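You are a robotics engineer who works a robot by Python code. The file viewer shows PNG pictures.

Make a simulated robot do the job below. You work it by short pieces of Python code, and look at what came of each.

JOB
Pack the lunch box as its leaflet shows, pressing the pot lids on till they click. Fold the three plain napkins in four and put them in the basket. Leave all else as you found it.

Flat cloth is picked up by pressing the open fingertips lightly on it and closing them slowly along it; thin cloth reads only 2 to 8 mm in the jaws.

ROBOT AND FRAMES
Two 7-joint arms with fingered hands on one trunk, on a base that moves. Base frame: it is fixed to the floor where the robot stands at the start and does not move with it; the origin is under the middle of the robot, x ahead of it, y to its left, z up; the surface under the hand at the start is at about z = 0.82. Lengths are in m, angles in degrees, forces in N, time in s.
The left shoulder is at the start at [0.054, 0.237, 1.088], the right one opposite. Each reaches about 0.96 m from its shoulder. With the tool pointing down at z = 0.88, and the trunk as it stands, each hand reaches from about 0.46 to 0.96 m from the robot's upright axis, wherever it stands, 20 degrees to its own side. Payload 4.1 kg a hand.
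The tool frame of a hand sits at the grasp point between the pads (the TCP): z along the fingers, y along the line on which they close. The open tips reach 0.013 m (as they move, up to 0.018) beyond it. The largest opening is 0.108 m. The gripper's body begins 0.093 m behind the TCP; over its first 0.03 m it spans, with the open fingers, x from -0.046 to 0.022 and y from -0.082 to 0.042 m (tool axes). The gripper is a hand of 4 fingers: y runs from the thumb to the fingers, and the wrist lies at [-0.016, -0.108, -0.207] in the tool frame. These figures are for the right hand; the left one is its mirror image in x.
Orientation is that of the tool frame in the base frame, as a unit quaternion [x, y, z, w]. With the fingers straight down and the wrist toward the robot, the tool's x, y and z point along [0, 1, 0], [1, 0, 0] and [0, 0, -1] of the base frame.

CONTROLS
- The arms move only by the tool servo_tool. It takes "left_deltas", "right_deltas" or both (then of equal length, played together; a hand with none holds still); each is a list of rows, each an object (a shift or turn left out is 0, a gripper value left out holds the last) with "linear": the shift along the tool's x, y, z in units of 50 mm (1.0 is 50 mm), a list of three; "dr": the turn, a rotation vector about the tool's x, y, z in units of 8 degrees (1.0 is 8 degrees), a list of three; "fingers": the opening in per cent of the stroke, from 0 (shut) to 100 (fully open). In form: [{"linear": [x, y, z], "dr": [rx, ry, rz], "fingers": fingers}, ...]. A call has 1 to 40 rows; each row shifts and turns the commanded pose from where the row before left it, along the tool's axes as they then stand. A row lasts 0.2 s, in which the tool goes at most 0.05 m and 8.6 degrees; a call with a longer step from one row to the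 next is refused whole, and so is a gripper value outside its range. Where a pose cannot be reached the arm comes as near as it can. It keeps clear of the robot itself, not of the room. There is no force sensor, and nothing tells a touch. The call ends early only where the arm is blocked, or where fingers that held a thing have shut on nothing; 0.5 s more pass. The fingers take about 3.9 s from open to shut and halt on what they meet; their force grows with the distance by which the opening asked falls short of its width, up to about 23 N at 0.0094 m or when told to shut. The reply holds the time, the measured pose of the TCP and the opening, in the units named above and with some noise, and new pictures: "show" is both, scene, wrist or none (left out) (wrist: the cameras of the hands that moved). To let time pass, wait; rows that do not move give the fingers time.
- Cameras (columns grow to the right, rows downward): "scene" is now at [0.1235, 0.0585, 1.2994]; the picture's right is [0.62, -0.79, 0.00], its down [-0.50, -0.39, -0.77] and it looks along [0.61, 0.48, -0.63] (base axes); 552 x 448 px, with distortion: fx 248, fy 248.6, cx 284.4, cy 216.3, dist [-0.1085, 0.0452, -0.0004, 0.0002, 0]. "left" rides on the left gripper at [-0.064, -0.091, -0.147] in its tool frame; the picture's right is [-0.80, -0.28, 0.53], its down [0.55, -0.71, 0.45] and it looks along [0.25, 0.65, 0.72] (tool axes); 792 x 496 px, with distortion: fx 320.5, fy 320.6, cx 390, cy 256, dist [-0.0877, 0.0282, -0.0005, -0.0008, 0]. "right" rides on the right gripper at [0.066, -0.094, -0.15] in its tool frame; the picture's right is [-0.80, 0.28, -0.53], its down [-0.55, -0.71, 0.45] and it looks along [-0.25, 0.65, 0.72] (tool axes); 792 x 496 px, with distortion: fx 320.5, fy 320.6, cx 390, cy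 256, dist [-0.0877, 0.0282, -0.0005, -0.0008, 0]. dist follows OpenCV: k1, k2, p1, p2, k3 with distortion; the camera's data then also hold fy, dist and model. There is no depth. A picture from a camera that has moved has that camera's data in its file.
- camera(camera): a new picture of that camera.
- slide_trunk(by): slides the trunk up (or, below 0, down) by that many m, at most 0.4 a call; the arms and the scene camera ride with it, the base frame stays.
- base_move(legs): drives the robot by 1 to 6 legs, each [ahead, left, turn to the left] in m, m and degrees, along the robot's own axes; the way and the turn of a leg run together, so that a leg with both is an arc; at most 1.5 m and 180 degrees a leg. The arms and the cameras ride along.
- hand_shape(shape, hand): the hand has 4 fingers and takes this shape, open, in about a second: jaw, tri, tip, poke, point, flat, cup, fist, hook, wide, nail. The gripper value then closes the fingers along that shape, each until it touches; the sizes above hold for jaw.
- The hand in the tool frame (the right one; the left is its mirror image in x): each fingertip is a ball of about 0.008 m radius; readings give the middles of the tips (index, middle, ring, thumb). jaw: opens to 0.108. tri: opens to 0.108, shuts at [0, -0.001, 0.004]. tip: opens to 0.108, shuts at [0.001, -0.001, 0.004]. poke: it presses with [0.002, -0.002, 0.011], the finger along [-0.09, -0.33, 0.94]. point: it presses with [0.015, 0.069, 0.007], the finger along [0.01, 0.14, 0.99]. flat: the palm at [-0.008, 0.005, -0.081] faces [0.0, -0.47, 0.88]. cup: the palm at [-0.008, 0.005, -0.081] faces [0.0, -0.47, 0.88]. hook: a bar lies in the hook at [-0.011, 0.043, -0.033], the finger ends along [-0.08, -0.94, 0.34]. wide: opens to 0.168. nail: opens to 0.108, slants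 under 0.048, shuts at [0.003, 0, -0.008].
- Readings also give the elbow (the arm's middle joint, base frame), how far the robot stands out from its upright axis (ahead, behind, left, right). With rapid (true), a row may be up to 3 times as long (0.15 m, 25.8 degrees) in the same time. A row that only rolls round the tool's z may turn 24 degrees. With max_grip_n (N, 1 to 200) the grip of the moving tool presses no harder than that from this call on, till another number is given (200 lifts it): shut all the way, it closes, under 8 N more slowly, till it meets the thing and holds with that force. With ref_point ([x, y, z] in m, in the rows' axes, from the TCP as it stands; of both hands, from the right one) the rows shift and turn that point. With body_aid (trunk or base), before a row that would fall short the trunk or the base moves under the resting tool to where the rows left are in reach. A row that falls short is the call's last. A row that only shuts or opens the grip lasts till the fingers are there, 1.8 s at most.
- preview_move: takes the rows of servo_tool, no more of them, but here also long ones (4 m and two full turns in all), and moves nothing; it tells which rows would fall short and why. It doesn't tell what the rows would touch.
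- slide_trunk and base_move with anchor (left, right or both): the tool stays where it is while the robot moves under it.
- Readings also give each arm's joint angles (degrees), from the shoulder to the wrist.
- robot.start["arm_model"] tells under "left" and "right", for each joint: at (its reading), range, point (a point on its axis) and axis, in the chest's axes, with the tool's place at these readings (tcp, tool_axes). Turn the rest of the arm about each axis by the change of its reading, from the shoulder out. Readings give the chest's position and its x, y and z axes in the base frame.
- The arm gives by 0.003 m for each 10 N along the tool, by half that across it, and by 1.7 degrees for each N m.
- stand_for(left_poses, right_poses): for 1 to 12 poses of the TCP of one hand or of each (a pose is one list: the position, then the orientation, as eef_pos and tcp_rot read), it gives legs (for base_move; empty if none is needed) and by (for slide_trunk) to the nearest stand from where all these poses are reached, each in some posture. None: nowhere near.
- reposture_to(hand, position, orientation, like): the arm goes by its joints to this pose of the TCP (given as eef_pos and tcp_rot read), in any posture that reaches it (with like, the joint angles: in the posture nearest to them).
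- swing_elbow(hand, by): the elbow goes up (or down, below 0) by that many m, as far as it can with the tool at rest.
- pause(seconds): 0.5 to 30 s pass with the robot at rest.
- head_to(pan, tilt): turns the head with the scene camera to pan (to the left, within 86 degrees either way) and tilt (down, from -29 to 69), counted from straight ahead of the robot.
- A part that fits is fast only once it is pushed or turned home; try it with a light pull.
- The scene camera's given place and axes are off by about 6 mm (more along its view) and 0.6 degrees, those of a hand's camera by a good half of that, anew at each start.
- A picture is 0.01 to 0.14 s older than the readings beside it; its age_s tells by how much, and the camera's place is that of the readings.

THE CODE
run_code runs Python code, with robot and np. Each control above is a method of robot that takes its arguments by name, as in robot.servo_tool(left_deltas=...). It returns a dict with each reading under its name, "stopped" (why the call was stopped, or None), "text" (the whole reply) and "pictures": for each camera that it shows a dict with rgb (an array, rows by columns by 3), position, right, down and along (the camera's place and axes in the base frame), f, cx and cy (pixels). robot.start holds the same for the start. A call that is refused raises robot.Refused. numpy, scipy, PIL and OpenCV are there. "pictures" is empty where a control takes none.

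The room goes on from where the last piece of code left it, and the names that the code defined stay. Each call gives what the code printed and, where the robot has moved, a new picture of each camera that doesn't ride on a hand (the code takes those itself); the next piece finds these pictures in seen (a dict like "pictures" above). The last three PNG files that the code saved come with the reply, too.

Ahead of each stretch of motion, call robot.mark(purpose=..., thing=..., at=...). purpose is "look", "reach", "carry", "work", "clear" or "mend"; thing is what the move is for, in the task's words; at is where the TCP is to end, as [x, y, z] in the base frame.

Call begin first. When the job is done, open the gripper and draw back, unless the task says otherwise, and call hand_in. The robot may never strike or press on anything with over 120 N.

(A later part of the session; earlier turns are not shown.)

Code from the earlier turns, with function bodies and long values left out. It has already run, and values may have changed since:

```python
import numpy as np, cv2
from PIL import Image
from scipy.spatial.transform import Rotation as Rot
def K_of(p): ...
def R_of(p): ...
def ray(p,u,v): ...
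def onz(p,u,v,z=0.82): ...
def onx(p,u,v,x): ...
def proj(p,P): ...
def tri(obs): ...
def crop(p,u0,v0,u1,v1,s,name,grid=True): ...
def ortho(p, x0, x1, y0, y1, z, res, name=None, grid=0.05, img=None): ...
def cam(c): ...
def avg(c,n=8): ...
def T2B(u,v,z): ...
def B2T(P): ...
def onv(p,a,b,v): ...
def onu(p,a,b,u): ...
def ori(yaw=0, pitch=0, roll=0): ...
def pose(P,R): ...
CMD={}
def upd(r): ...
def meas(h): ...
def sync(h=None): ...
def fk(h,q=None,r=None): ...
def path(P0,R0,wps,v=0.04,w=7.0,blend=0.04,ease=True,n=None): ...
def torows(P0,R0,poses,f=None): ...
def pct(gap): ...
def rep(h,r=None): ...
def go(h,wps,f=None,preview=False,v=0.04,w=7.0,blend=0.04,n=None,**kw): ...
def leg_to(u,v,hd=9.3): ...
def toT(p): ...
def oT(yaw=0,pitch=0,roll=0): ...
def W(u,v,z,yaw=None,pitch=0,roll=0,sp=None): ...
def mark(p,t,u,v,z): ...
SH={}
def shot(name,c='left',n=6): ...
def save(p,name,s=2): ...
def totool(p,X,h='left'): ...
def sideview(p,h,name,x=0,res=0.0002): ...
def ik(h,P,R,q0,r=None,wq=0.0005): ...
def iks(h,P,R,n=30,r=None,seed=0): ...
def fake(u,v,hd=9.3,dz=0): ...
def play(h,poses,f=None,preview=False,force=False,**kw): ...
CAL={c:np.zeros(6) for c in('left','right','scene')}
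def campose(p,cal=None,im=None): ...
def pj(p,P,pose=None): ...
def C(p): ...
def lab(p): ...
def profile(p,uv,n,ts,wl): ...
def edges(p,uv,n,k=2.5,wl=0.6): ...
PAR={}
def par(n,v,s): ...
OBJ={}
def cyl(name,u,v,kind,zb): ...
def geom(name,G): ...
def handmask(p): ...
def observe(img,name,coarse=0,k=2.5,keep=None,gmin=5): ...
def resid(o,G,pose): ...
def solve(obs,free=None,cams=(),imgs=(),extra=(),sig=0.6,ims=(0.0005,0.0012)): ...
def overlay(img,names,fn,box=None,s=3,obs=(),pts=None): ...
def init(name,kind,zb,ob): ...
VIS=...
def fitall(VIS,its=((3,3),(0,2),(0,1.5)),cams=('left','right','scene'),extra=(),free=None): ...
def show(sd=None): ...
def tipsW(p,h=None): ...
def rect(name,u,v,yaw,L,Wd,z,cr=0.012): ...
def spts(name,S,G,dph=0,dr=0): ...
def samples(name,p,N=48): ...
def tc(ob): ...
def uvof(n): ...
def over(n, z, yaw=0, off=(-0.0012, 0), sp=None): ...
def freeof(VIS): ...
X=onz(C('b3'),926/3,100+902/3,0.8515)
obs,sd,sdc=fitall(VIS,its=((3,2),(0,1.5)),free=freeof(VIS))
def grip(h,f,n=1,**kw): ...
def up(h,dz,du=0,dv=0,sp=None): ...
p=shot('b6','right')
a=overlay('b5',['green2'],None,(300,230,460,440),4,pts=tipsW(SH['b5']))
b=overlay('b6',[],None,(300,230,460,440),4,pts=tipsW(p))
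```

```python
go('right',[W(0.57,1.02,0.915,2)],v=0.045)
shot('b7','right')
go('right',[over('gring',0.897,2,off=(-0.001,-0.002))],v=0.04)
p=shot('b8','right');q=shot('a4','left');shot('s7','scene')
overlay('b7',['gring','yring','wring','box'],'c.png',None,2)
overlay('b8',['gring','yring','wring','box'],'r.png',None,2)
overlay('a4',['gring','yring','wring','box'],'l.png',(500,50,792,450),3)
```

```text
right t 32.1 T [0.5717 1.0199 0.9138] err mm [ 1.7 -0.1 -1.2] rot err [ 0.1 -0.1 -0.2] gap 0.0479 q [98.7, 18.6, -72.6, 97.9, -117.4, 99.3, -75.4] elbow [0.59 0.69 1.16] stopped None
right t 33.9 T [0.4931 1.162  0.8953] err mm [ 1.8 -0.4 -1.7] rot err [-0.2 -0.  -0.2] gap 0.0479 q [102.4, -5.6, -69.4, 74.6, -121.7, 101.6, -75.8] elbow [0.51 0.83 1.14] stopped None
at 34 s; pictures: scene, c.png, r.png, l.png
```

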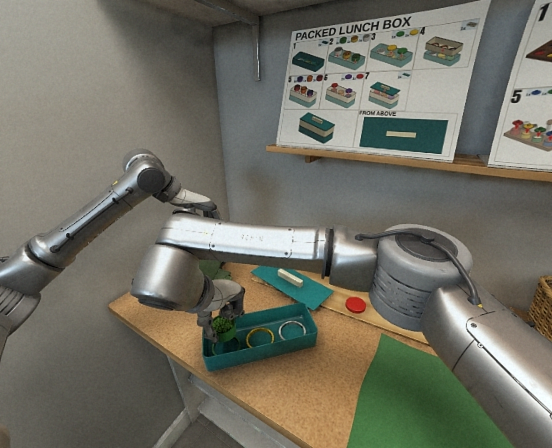

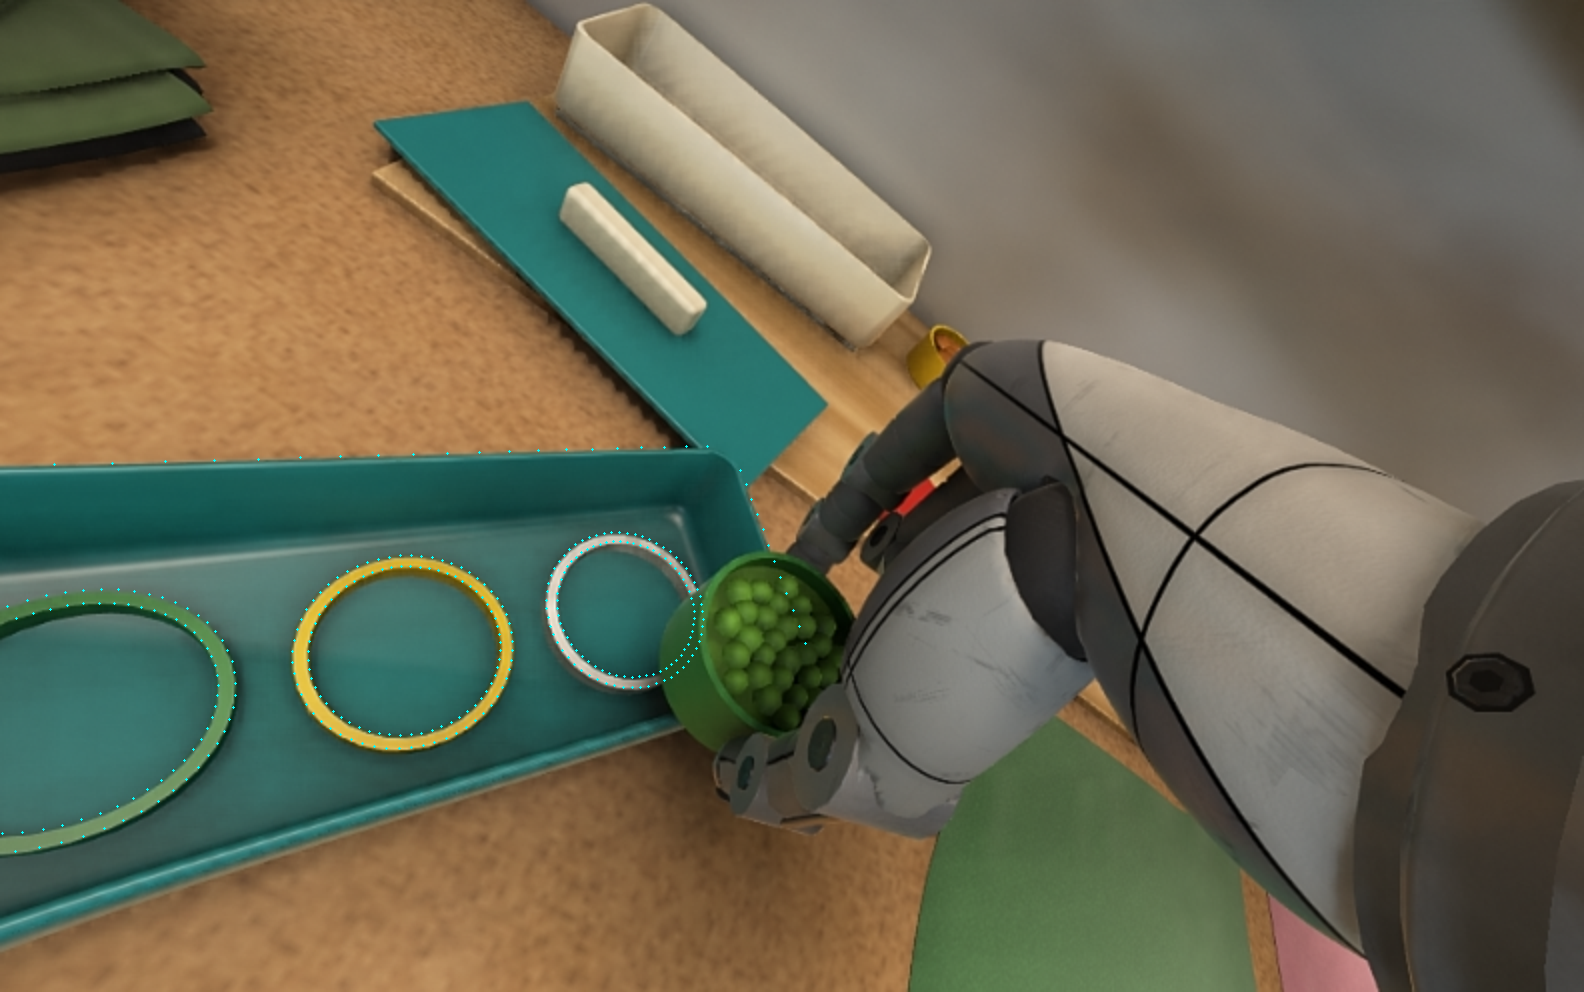

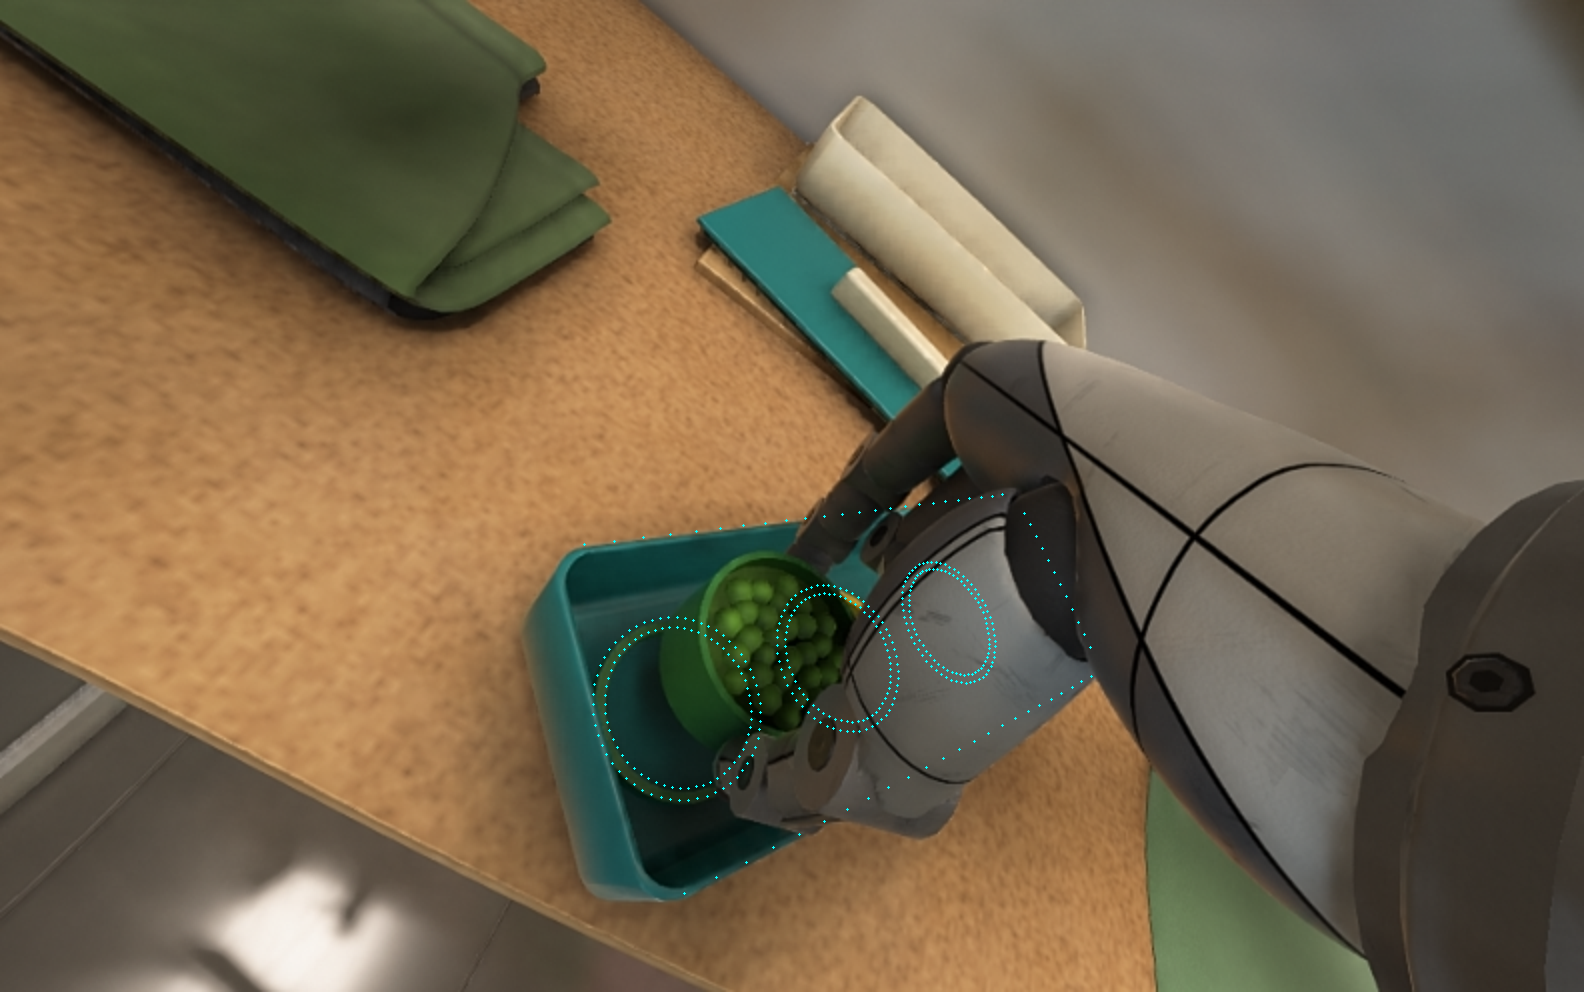

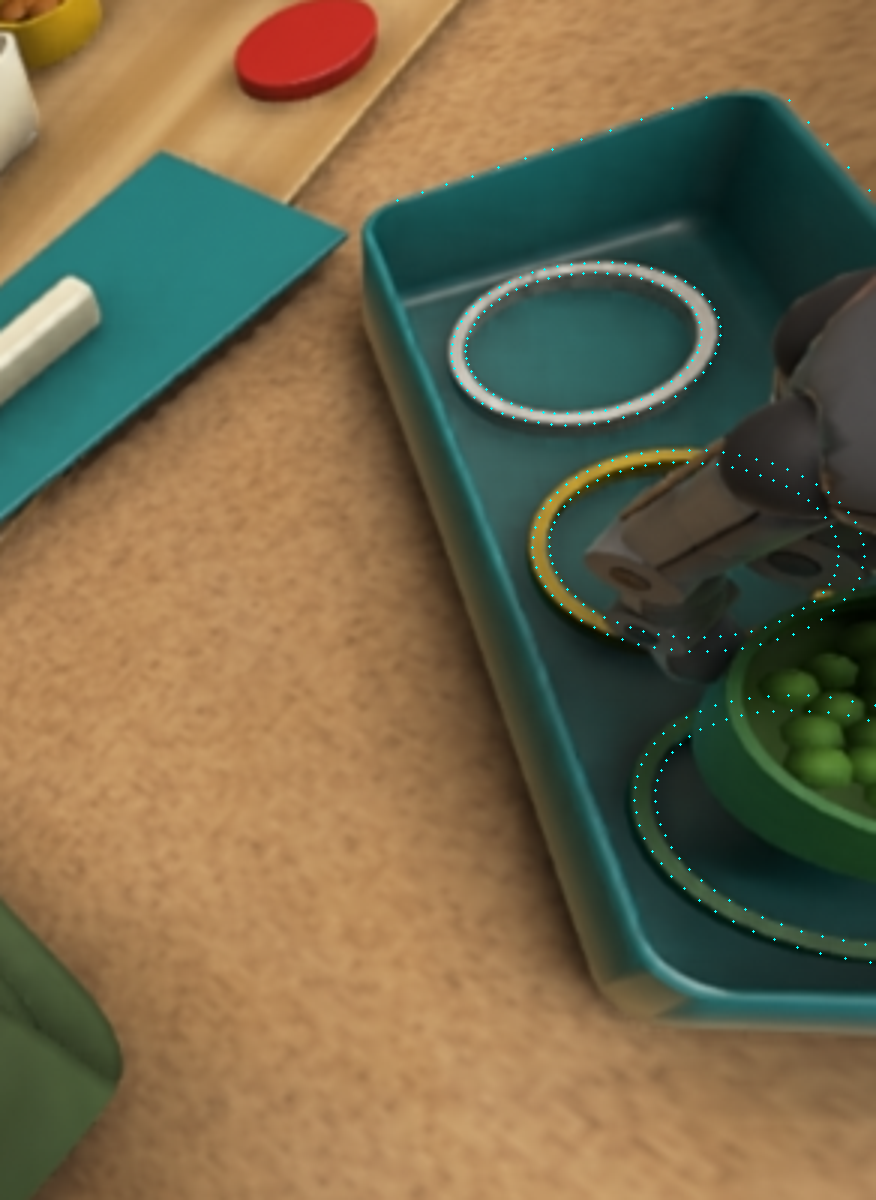

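```python
OCC={}
def hull(img,name,grow=3):
    p=SH[img];u,v,zb,zt,rb,rt,ri=geom(name,PAR);ph=np.linspace(0,6.283,40)
    P=np.r_[np.c_[u+rt*np.cos(ph),v+rt*np.sin(ph),np.full(40,zt)],np.c_[u+rb*np.cos(ph),v+rb*np.sin(ph),np.full(40,zb)]]
    return cv2.convexHull(pj(p,P).astype('f4'))
_observe=observe
def observe(img,name,coarse=0,k=2.5,keep=None,gmin=5):
    hs=[(hull(img,n) if isinstance(n,str) else np.array(n,'f4')) for n in OCC.get(img,[]) if not(isinstance(n,str) and n==name)]
    def kp(uv,S):
        ok=np.array([all(cv2.pointPolygonTest(h,(float(a),float(b)),True)<-3 for h in hs) for a,b in uv])
        return ok&(keep(uv,S) if keep else True)
    return _observe(img,name,coarse,k,kp,gmin)
cyl('g5',*uvof('green2'),'pot','board')
par('hz8',0.873,0.01);cyl('g8',0.4925,1.161,'pot','hz8')
VIS['b4']=['purple','red','green2','glid','white'];VIS['b5']=['purple','red','g5','glid','white']
VIS['b6']=['yellow','purple','rlid'];VIS['b7']=['gring','yring','wring'];OCC['b7']=[[(325,280),(430,270),(430,380),(325,380)]]
VIS['b8']=['gring','g8'];OCC['b8']=['g8']
VIS['a4']=['wring','rlid','yellow','purple','gring','g8'];OCC['a4']=['g8',[(690,220),(792,120),(792,262),(720,280)]]
obs,sd,sdc=fitall(VIS,its=((2,2.5),(0,1.5)),free=freeof(VIS))
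for c in CAL: print(c,(CAL[c][:3]*1000).round(1),np.degrees(CAL[c][3:]).round(2))
for i in VIS: print(i,(SH[i]['im'][:3]*1000).round(1),np.degrees(SH[i]['im'][3:]).round(2),np.median(np.abs(np.concatenate([resid(o,PAR,None) for o in obs if o['img']==i]))).round(2))
def inhand(img,name,h='right'):
    p=SH[img];u,v,zb,*_=geom(name,PAR);im=p.get('im',np.zeros(6));o=campose(p,None,np.zeros(6))[0]
    X=o+Rot.from_rotvec(-im[3:]).apply(np.array([u,v,zb])-o-im[:3]);return totool(p,X,h)
print('in hand',inhand('b5','g5').round(4),inhand('b8','g8').round(4))
print('pot',uvof('g8').round(4),PAR['hz8'],'ring',uvof('gring').round(4),PAR['floor']+PAR['ring.h'],PAR['board'],PAR['pot.h'])
a=overlay('b8',VIS['b8'],None,(270,250,450,430),4,obs);b=overlay('a4',VIS['a4'],None,(672,210,792,390),4,obs)
Image.fromarray(np.hstack([a,b])).save('c.png')
# ring height from the inner wall in b7
crop(SH['b7'],135,265,365,390,6,'d.png')
```

```text
left [ 0.5  0.6 -7.4] [-0.42 -0.18 -0.13]
right [-1.4  1.3  6.3] [0.14 0.06 0.3 ]
scene [3.2 5.7 1. ] [-0.1   0.28  0.62]
b1 [0.1 0.1 0.6] [ 0.02 -0.03 -0.02] 0.17
b2 [ 0.4  0.2 -0.1] [ 0.01  0.03 -0.03] 0.13
a2 [0.6 0.3 0.2] [-0.02  0.04  0.02] 0.13
a3 [ 0.2 -0.1 -0.1] [ 0.01 -0.    0.02] 0.1
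a1 [ 1.5 -1.1  0.4] [ 0.15  0.05 -0.11] 0.11
s4 [-0.  0. -0.] [0.01 0.   0.01] 0.15
b3 [-0.6  0.3 -0.4] [0.01 0.03 0.03] 0.13
s6 [ 0.  -0.1 -0. ] [-0.01  0.   -0.02] 0.14
b4 [-0.1 -0.5  0.1] [-0.   -0.   -0.01] 0.09
b5 [-0.2 -0.1 -0.4] [ 0.01 -0.    0.01] 0.1
b6 [ 0.4 -0.1 -0.1] [-0.02 -0.02 -0.03] 0.17
b7 [-0.1  0.1  0.2] [-0.01 -0.01  0.03] 0.15
b8 [ 0.1  0.1 -0.1] [0. 0. 0.] 0.13
a4 [-0.5  0.2  0.2] [-0.01  0.01  0.02] 0.1
in hand [ 0.0002 -0.0019  0.0219] [ 0.0004 -0.0019  0.0225]
pot [0.4913 1.1623] 0.8726363226595715 ring [0.4891 1.1609] 0.8304079519767221 0.8255006619724062 0.02619180869648874
at 34 s; pictures: c.png, d.png
```

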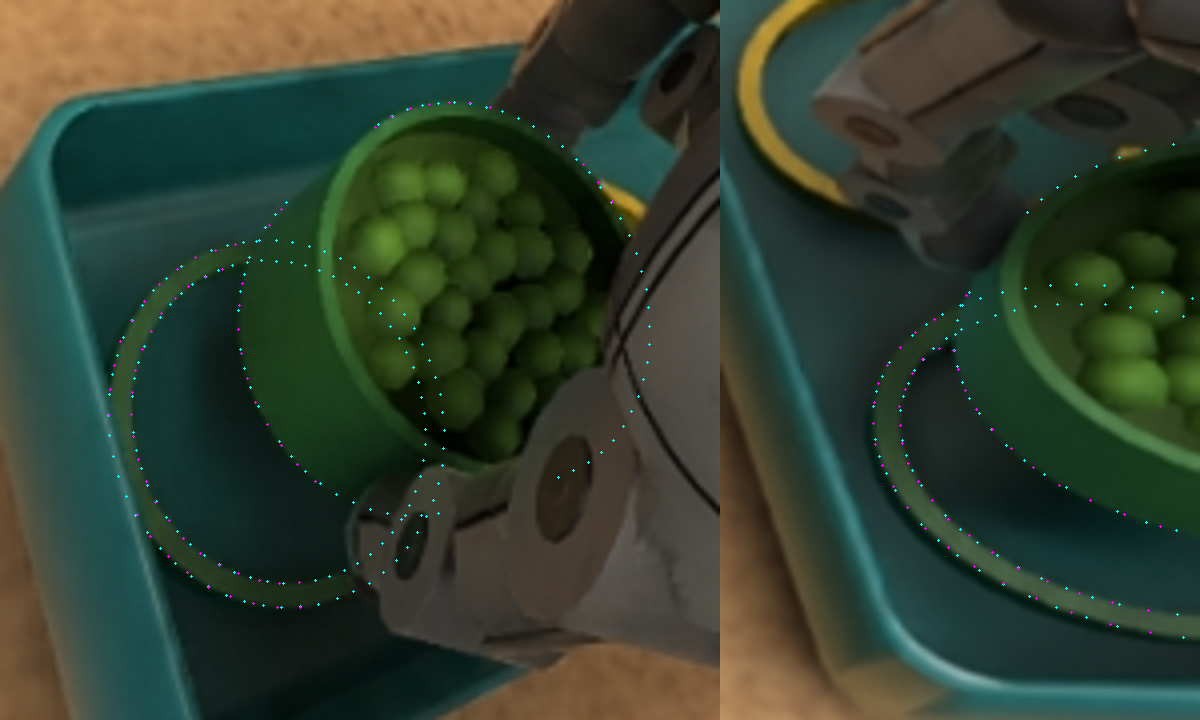

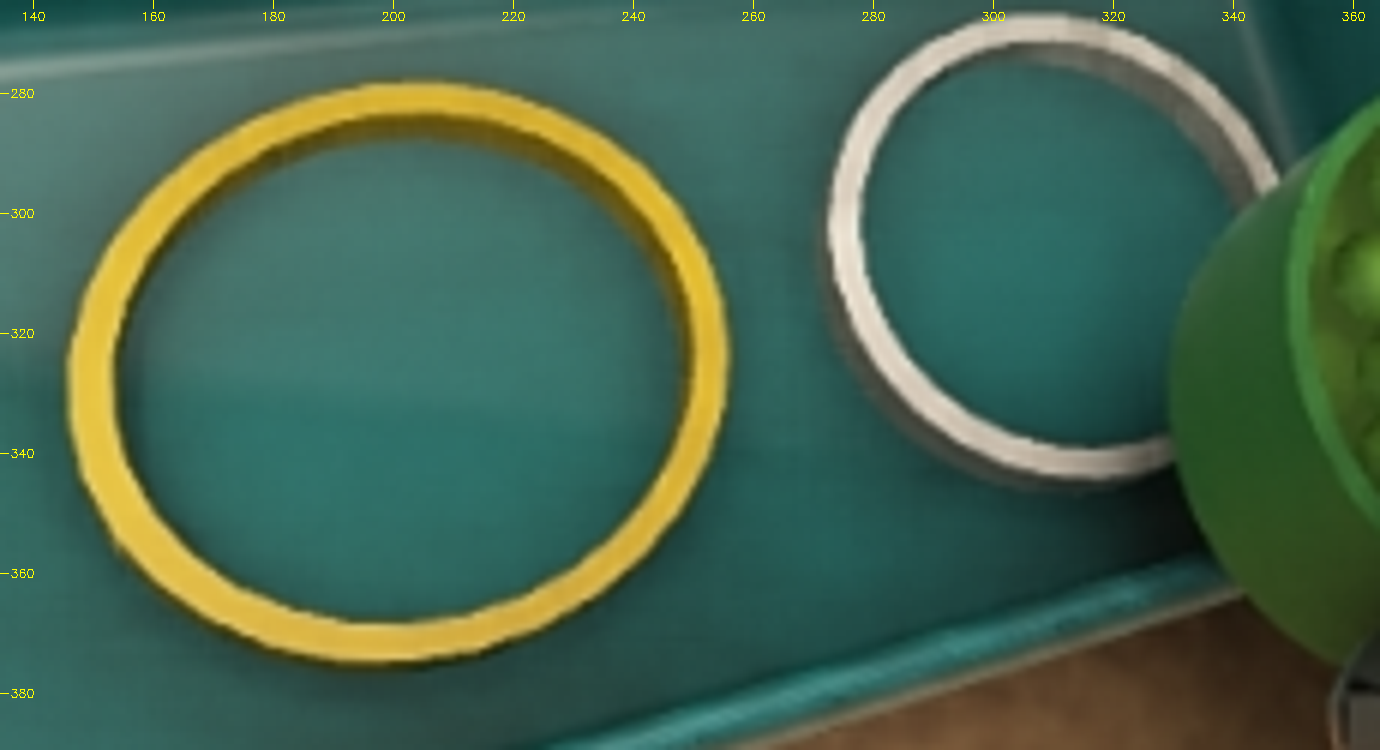

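```python
def wallh(img,name,u,v,r=0.0282):
    c=uvof(name);zs=np.arange(0.80,0.90,0.0002);d=[abs(np.linalg.norm(onz(C(img),u,v,z)[:2]-c)-r) for z in zs];return zs[np.argmin(d)]
print('floor',wallh('b7','yring',226,293.3),wallh('b7','yring',215,288.8),wallh('b7','wring',330,286))
d=uvof('gring')-uvof('g8')
go('right',[up('right',-0.012,d[0],d[1],sp=0.015),up('right',0.8345-PAR['hz8'],d[0],d[1],sp=0.012)],blend=0.005)
p=shot('b9','right');shot('a5','left')
def heldat(img,name,off,h='right',kind='pot'):
    p=SH[img];X=p[h+'_P']+p[h+'_R']@off;par(name+'z',X[2],0.002);cyl(name,X[0],X[1],kind,name+'z');return X
OFF=inhand('b8','g8');print(heldat('b9','g9',OFF).round(4))
def local(V,free,its=((0,2),(0,1.5)),ims=(0.0007,0.0008)):
    for co,k in its:
        ob=[o for o in[observe(i,n,co,k) for i in V for n in V[i]] if o];sd,_=solve(ob,free,(),list(V),ims=ims)
    for i in V: print(i,(SH[i]['im'][:3]*1000).round(1),np.degrees(SH[i]['im'][3:]).round(2),[(o['name'],len(o['S']),float(np.median(np.abs(resid(o,PAR,None))).round(2))) for o in ob if o['img']==i])
    print({k:(round(float(PAR[k]),4),round(float(sd[k]),4)) for k in free});return ob
OCC['b9']=['g9'];OCC['a5']=['g9',[(690,220),(792,120),(792,290),(720,300)]]
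ob=local({'b9':['gring','g9'],'a5':['wring','rlid','yellow','gring','g9']},['g9.u','g9.v','g9z'])
print('off',(uvof('gring')-uvof('g9')).round(4))
a=overlay('b9',['gring','g9'],None,(270,250,450,430),4,ob);b=overlay('a5',['gring','g9'],None,(672,210,792,390),4,ob)
Image.fromarray(np.hstack([a,b])).save('c.png')
```

```text
floor 0.8217999999999976 0.8227999999999975 0.8203999999999978
right t 35.2 T [0.4912 1.1611 0.8575] err mm [ 2.1  0.1 -1.4] rot err [ 0.2  0.  -0.1] gap 0.0479 q [102.2, -6.3, -75.3, 74.6, -120.1, 96.9, -72.3] elbow [0.51 0.84 1.13] stopped None
[0.4893 1.1615 0.835 ]
b9 [ 0.1 -0.3  0.3] [-0.   -0.01 -0.  ] [('gring', 18, 0.49), ('g9', 11, 0.14)]
a5 [ 0.2 -0.1  0.6] [-0.02 -0.01  0.01] [('wring', 94, 0.07), ('rlid', 48, 0.12), ('yellow', 38, 0.2), ('gring', 27, 0.05), ('g9', 13, 0.2)]
{'g9.u': (0.4898, 0.0003), 'g9.v': (1.1609, 0.0003), 'g9z': (0.835, 0.0006)}
off [-0.0007 -0.    ]
at 35 s; pictures: scene, c.png
```

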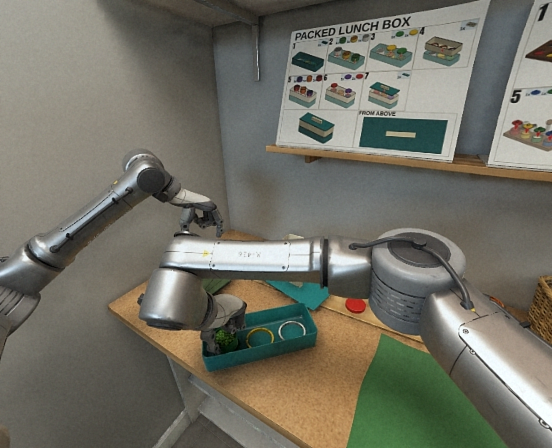

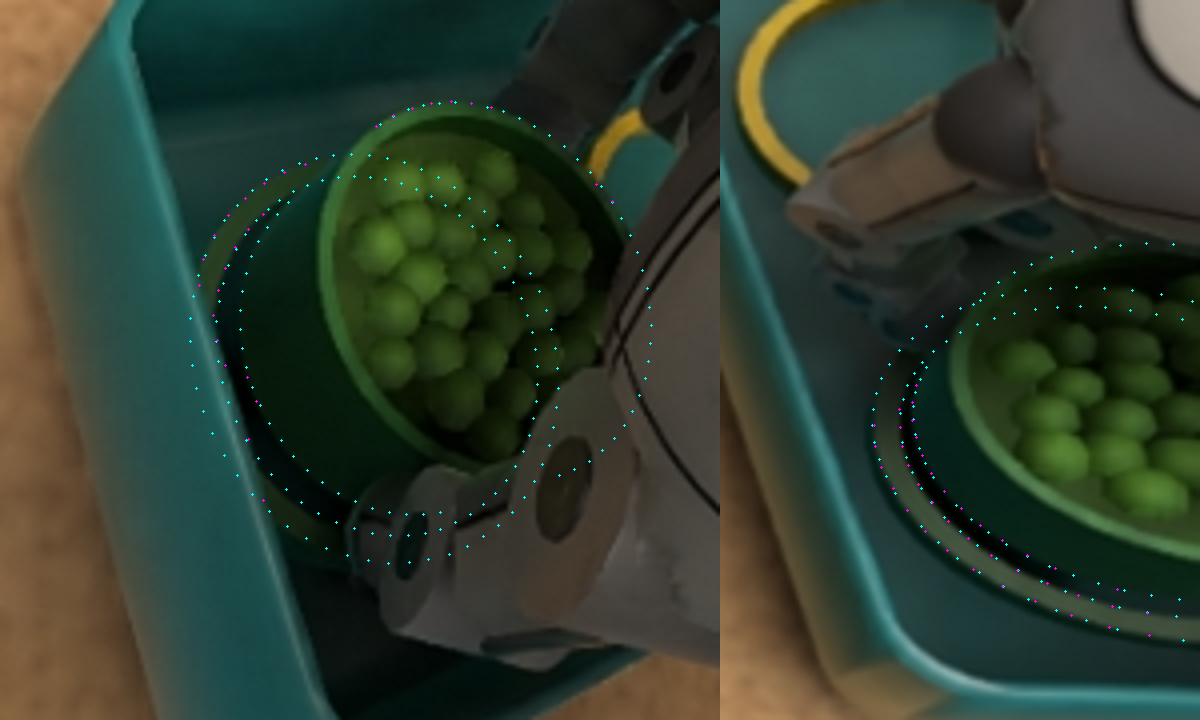

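```python
go('right',[up('right',-0.0132,-0.0004,0,sp=0.007)])
p=shot('b10','right');shot('a6','left')
print(heldat('b10','g10',OFF).round(4),p['right_tips'].tolist())
OCC['b10']=['g10'];OCC['a6']=['g10',[(690,220),(792,120),(792,290),(720,300)]]
ob=local({'b10':['g10'],'a6':['wring','rlid','yellow','gring','g10']},['g10.u','g10.v','g10z'])
a=overlay('b10',['gring','g10'],None,(270,250,450,430),4,ob);b=overlay('a6',['gring','g10'],None,(672,210,792,390),4,ob)
Image.fromarray(np.hstack([a,b])).save('c.png')
```

```text
right t 35.9 T [0.4908 1.161  0.8457] err mm [2.1 0.1 0. ] rot err [ 0.2  0.  -0.2] gap 0.048 q [102.6, -6.6, -77.4, 74.4, -119.1, 95.1, -71.2] elbow [0.51 0.84 1.13] stopped None
[0.4889 1.1614 0.8232] [[-0.0001, 0.0298, 0.0044], [-0.0089, -0.002, -0.063], [-0.0279, -0.0052, -0.0711], [-0.0035, -0.0355, 0.0032]]
b10 [-0.2 -0.5  0.2] [-0.01  0.   -0.  ] [('g10', 12, 0.12)]
a6 [-0.2 -0.   0.3] [-0.01 -0.01 -0.  ] [('wring', 96, 0.07), ('rlid', 48, 0.13), ('yellow', 37, 0.26), ('gring', 13, 0.06), ('g10', 16, 0.3)]
{'g10.u': (0.4894, 0.0003), 'g10.v': (1.1603, 0.0004), 'g10z': (0.8235, 0.001)}
at 36 s; pictures: scene, c.png
```

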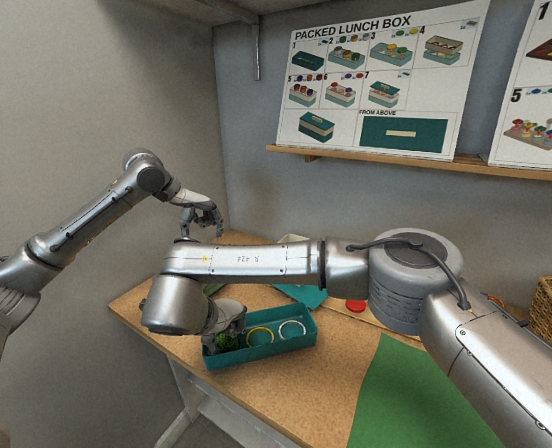

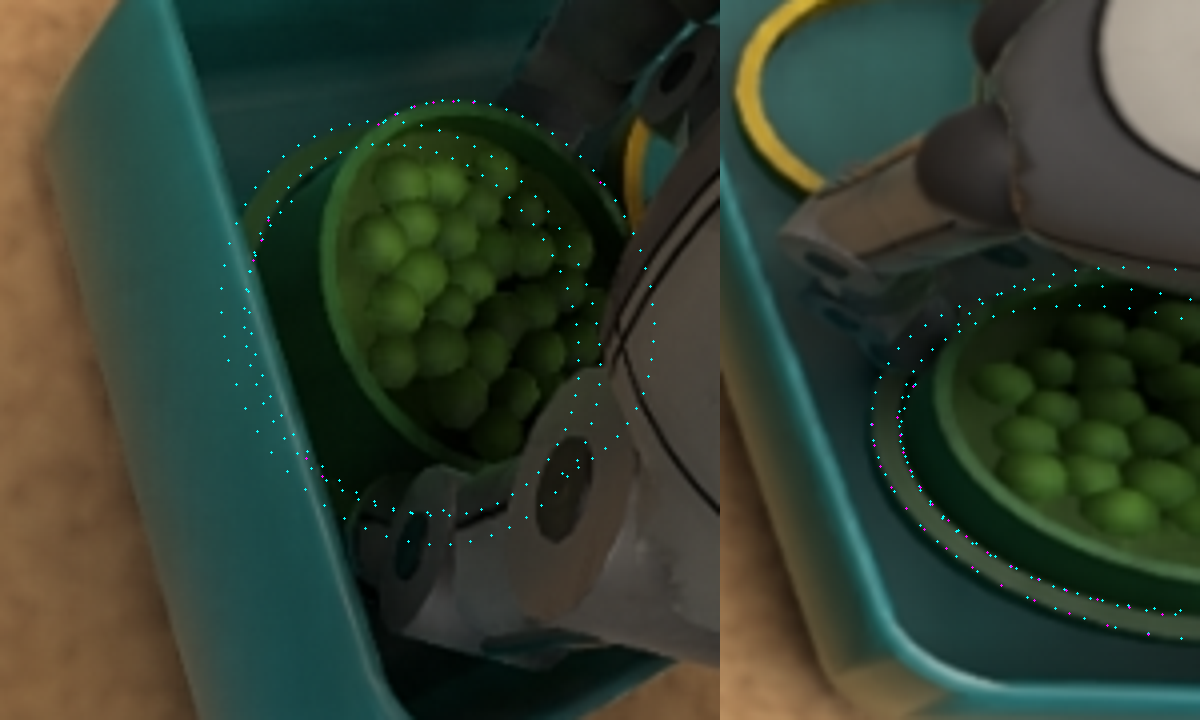

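```python
mark('clear','green pot',0.489,1.161,0.90)
grip('right',pct(0.062))
go('right',[up('right',0.055,sp=0.022),W(0.56,1.06,0.92,2)],blend=0.02,v=0.04)
shot('b11','right');shot('a7','left')
mark('reach','yellow pot',*uvof('yellow'),0.8475)
go('right',[W(0.87,0.94,0.915,0),over('yellow',0.878,off=(-0.0005,0.0),sp=0.03)],f=pct(0.064),v=0.045)
p=shot('b12','right')
overlay('b12',['yellow','rlid'],'r.png',(0,100,560,496),2,pts=tipsW(p))
overlay('b11',['g10','yring','wring'],'c.png',(0,150,460,496),3)
```

```text
right t 37.4 T [0.4906 1.161  0.845 ] err mm [ 1.9  0.  -0.7] rot err [ 0.2  0.  -0.1] gap 0.0656 q [102.6, -6.6, -77.4, 74.4, -119.1, 95.1, -71.2] elbow [0.51 0.84 1.13] stopped None
[[-0.0001, 0.0392, 0.0058], [-0.0101, -0.0039, -0.0522], [-0.026, -0.0077, -0.0602], [-0.0044, -0.0389, 0.0026]]
right t 39.3 T [0.5621 1.0601 0.9192] err mm [ 2.1  0.1 -0.8] rot err [ 0.3  0.  -0.1] gap 0.0655 q [110.5, 14.5, -83.5, 90.6, -107.1, 87.9, -71.8] elbow [0.56 0.74 1.23] stopped None
right t 41.8 T [0.9003 0.9395 0.8778] err mm [ 2.8 -1.4 -0.2] rot err [-0.1 -0.2 -0.3] gap 0.0665 q [95.2, 23.6, -86.4, 46.8, -107.9, 63.5, -120.2] elbow [0.6  0.65 1.14] stopped None
at 42 s; pictures: scene, r.png, c.png
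```

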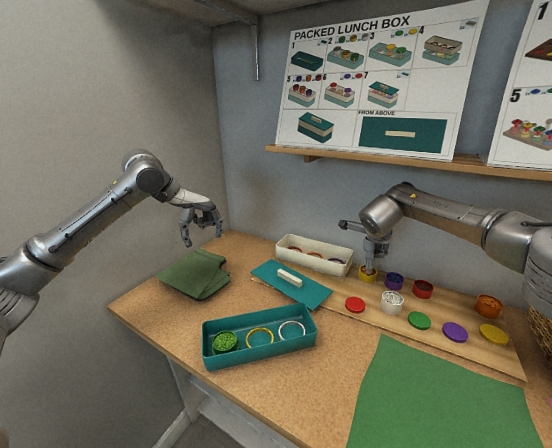

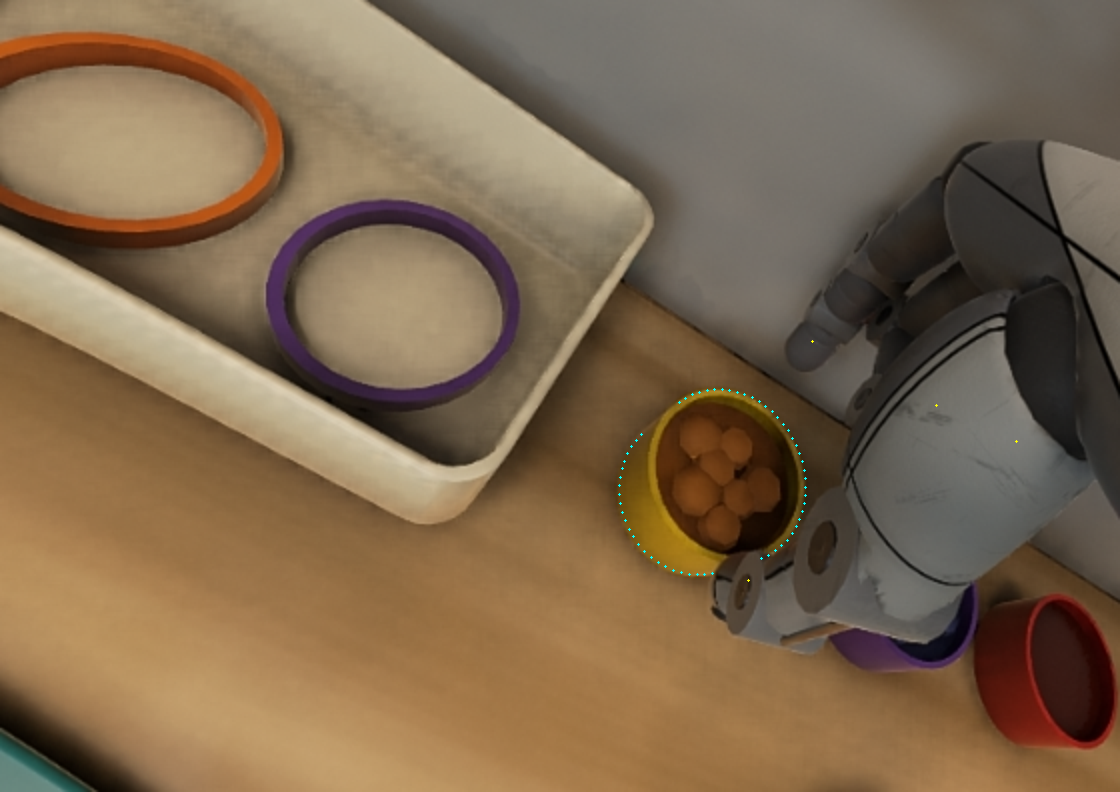

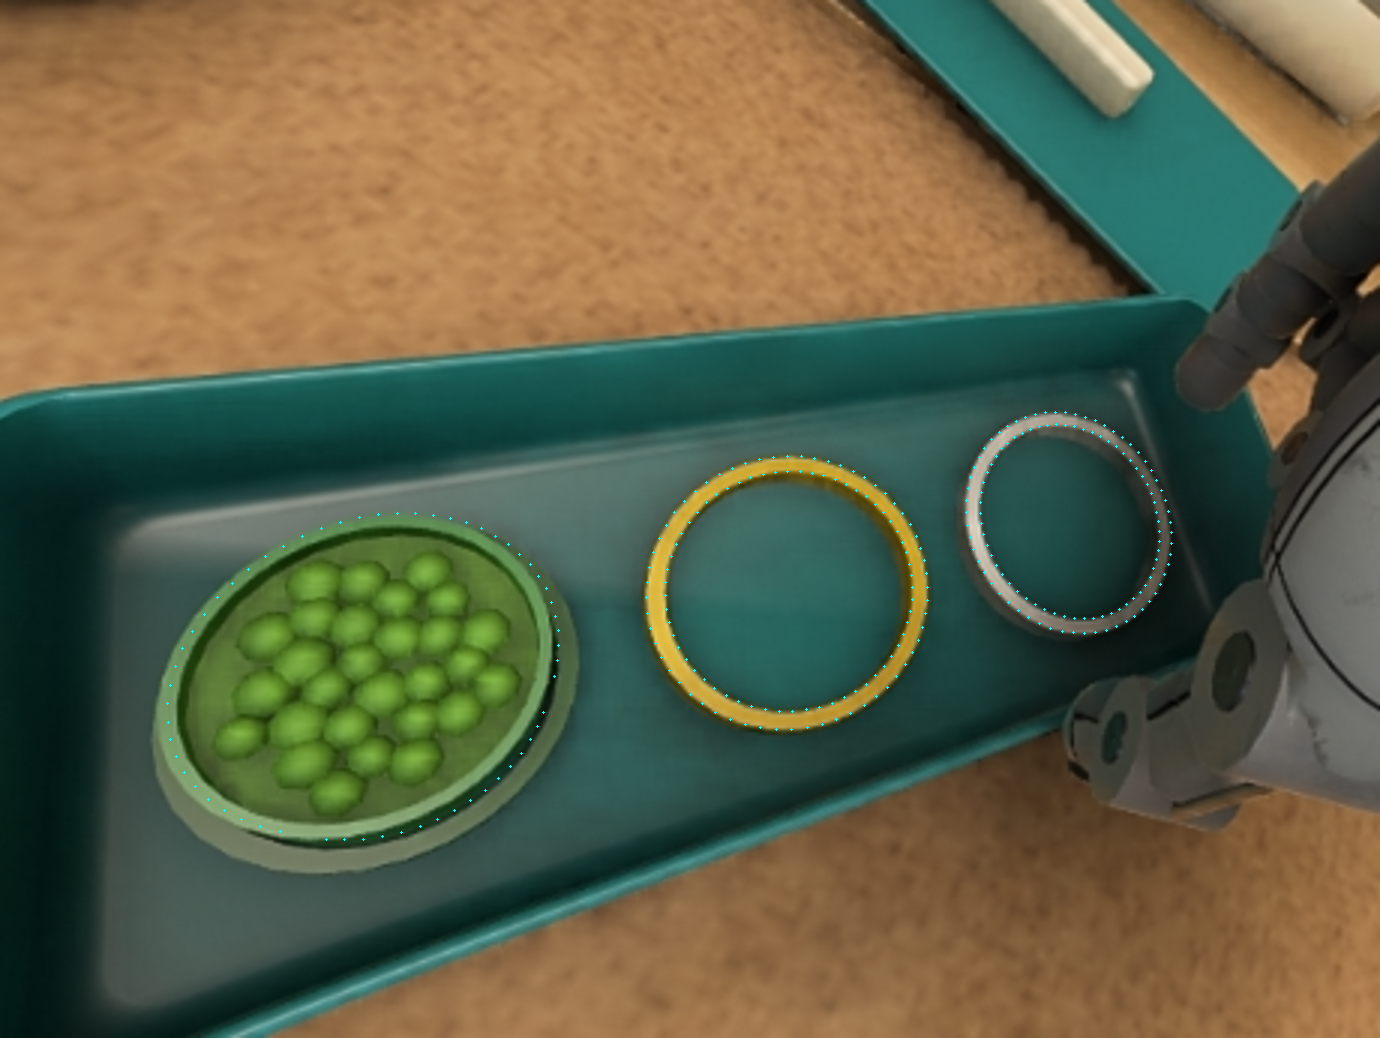

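```python
def go(h,wps,f=None,preview=False,v=0.04,w=7.0,blend=0.04,n=None,resync=True,**kw):
    if resync: sync(h)
    return play(h,path(*CMD[h],wps,v=v,w=w,blend=blend,n=n),f,preview,**kw)
def up(h,dz,du=0,dv=0,sp=None): return (meas(h)[0]+T2B(du,dv,dz),None,sp)
def fitnew(img,name,src,kind,zb,coarse=3,others=()):
    cyl(name,*(uvof(src) if isinstance(src,str) else src),kind,zb)
    return local({img:[name]+list(others)},[name+'.u',name+'.v'],its=((coarse,2),(0,1.5)),ims=(0.0007,0.0008) if others else (1e-5,1e-5))
ob=fitnew('b12','y12','yellow','pot','board')
go('right',[over('y12',0.8475,off=(0,-0.001))],v=0.013)
grip('right',0,max_grip_n=8)
shot('b13','right');ob=fitnew('b13','y13','y12','pot','board');OFF=inhand('b13','y13');print(OFF.round(4))
mark('carry','yellow pot',*uvof('yring'),0.8455)
go('right',[up('right',0.06,-0.005,sp=0.022),W(0.60,1.07,0.915,2),over('yring',0.895,2,off=OFF[:2],sp=0.03)],v=0.045,blend=0.025)
p=shot('b14','right');shot('a8','left');print(heldat('b14','y14',OFF).round(4))
overlay('b14',['y14','yring','g10'],'r.png',(100,200,460,450),4);overlay('a8',['y14','yring','g10','wring'],'l.png',(592,100,792,400),4)
```

```text
b12 [ 0. -0. -0.] [ 0.  0. -0.] [('y12', 34, 0.25)]
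{'y12.u': (0.897, 0.0001), 'y12.v': (0.9409, 0.0002)}
right t 43.6 T [0.8972 0.9419 0.8478] err mm [-0.8  1.   0.3] rot err [0.1 0.2 0.4] gap 0.0665 q [93.1, 22.9, -87.2, 47.1, -109.0, 61.3, -118.9] elbow [0.6  0.65 1.13] stopped None
right t 45.3 T [0.897  0.942  0.8478] err mm [-1.   1.1  0.3] rot err [0.1 0.2 0.4] gap 0.0472 q [93.1, 22.8, -87.1, 47.0, -109.0, 61.3, -118.9] elbow [0.6  0.65 1.13] stopped None
[[-0.0003, 0.029, 0.0043], [-0.0099, -0.0048, -0.0575], [-0.0271, -0.0082, -0.0665], [-0.0033, -0.0361, 0.0026]]
b13 [ 0. -0. -0.] [ 0.  0. -0.] [('y13', 18, 0.1)]
{'y13.u': (0.8946, 0.0002), 'y13.v': (0.9414, 0.0002)}
[-0.0007 -0.0024  0.0223]
right t 48.4 T [0.5464 1.107  0.8941] err mm [-0.1  0.6 -0.9] rot err [-0.1 -0.1 -0.4] gap 0.0473 q [110.5, 6.2, -84.2, 82.1, -107.9, 87.5, -71.7] elbow [0.54 0.78 1.2 ] stopped None
[0.544  1.1062 0.8718]
at 48 s; pictures: scene, r.png, l.png
```

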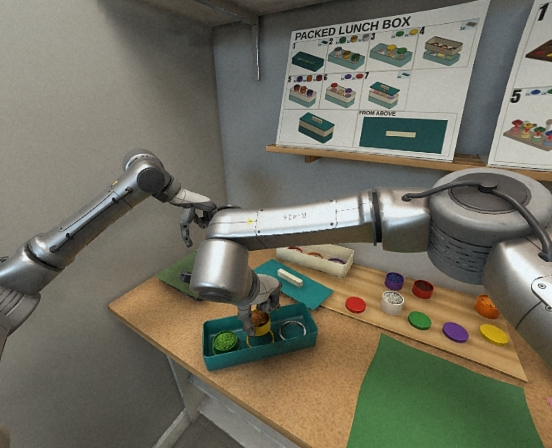

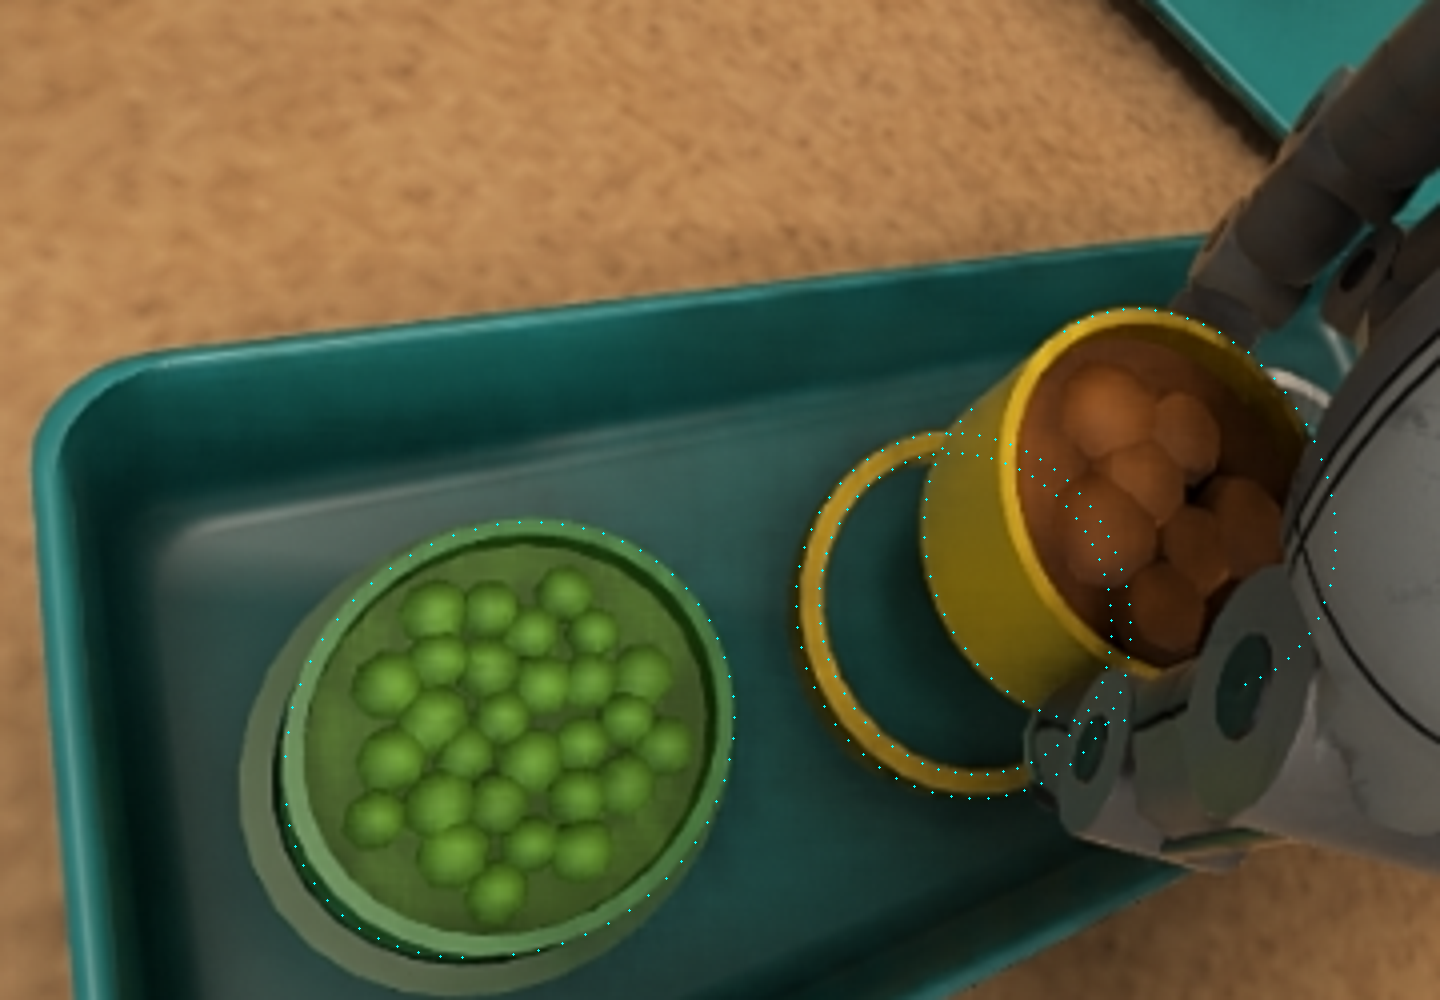

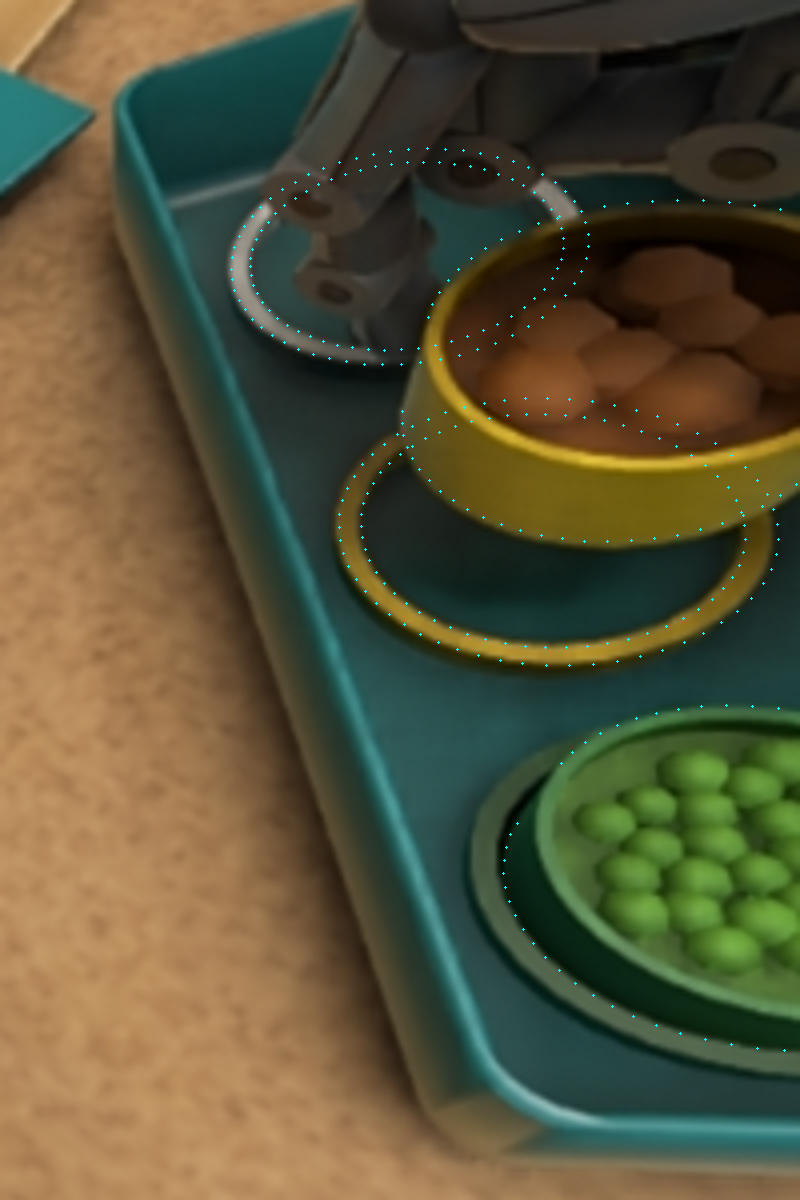

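```python
OCC['b14']=['y14'];OCC['a8']=['y14',[(650,100),(792,100),(792,160),(700,195),(655,175)]]
ob=local({'b14':['yring','y14'],'a8':['rlid','purple','yring','wring','y14']},['y14.u','y14.v','y14z'])
d=uvof('yring')-uvof('y14');print(d)
FLOOR=0.823
go('right',[up('right',-0.015,d[0],d[1],sp=0.016),up('right',0.836-PAR['y14z'],d[0],d[1],sp=0.014),up('right',FLOOR-0.0008-PAR['y14z'],d[0],d[1],sp=0.007)],blend=0.003)
p=shot('b15','right');shot('a9','left');print(heldat('b15','y15',OFF).round(4))
a=overlay('b15',['y15','yring'],None,(270,250,450,430),4);b=overlay('a9',['y15','yring'],None,(642,150,792,330),4)
Image.fromarray(np.hstack([a,b])).save('c.png')
```

```text
b14 [-0.6  0.2 -0.4] [ 0.    0.01 -0.  ] [('yring', 45, 0.1), ('y14', 25, 0.17)]
a8 [-0.8  0.6  0.9] [-0.02 -0.01  0.  ] [('rlid', 48, 0.15), ('purple', 33, 0.29), ('yring', 60, 0.15), ('wring', 13, 0.09), ('y14', 19, 0.12)]
{'y14.u': (0.5429, 0.0002), 'y14.v': (1.1071, 0.0002), 'y14z': (0.8716, 0.0005)}
[ 0.00120127 -0.00147028]
right t 50.1 T [0.5476 1.1062 0.8458] err mm [-0.   0.7  1.1] rot err [0.1 0.1 0.2] gap 0.0473 q [107.2, 4.0, -87.6, 81.7, -111.1, 85.0, -69.2] elbow [0.54 0.79 1.18] stopped None
[0.5452 1.1054 0.8235]
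at 50 s; pictures: scene, c.png
```

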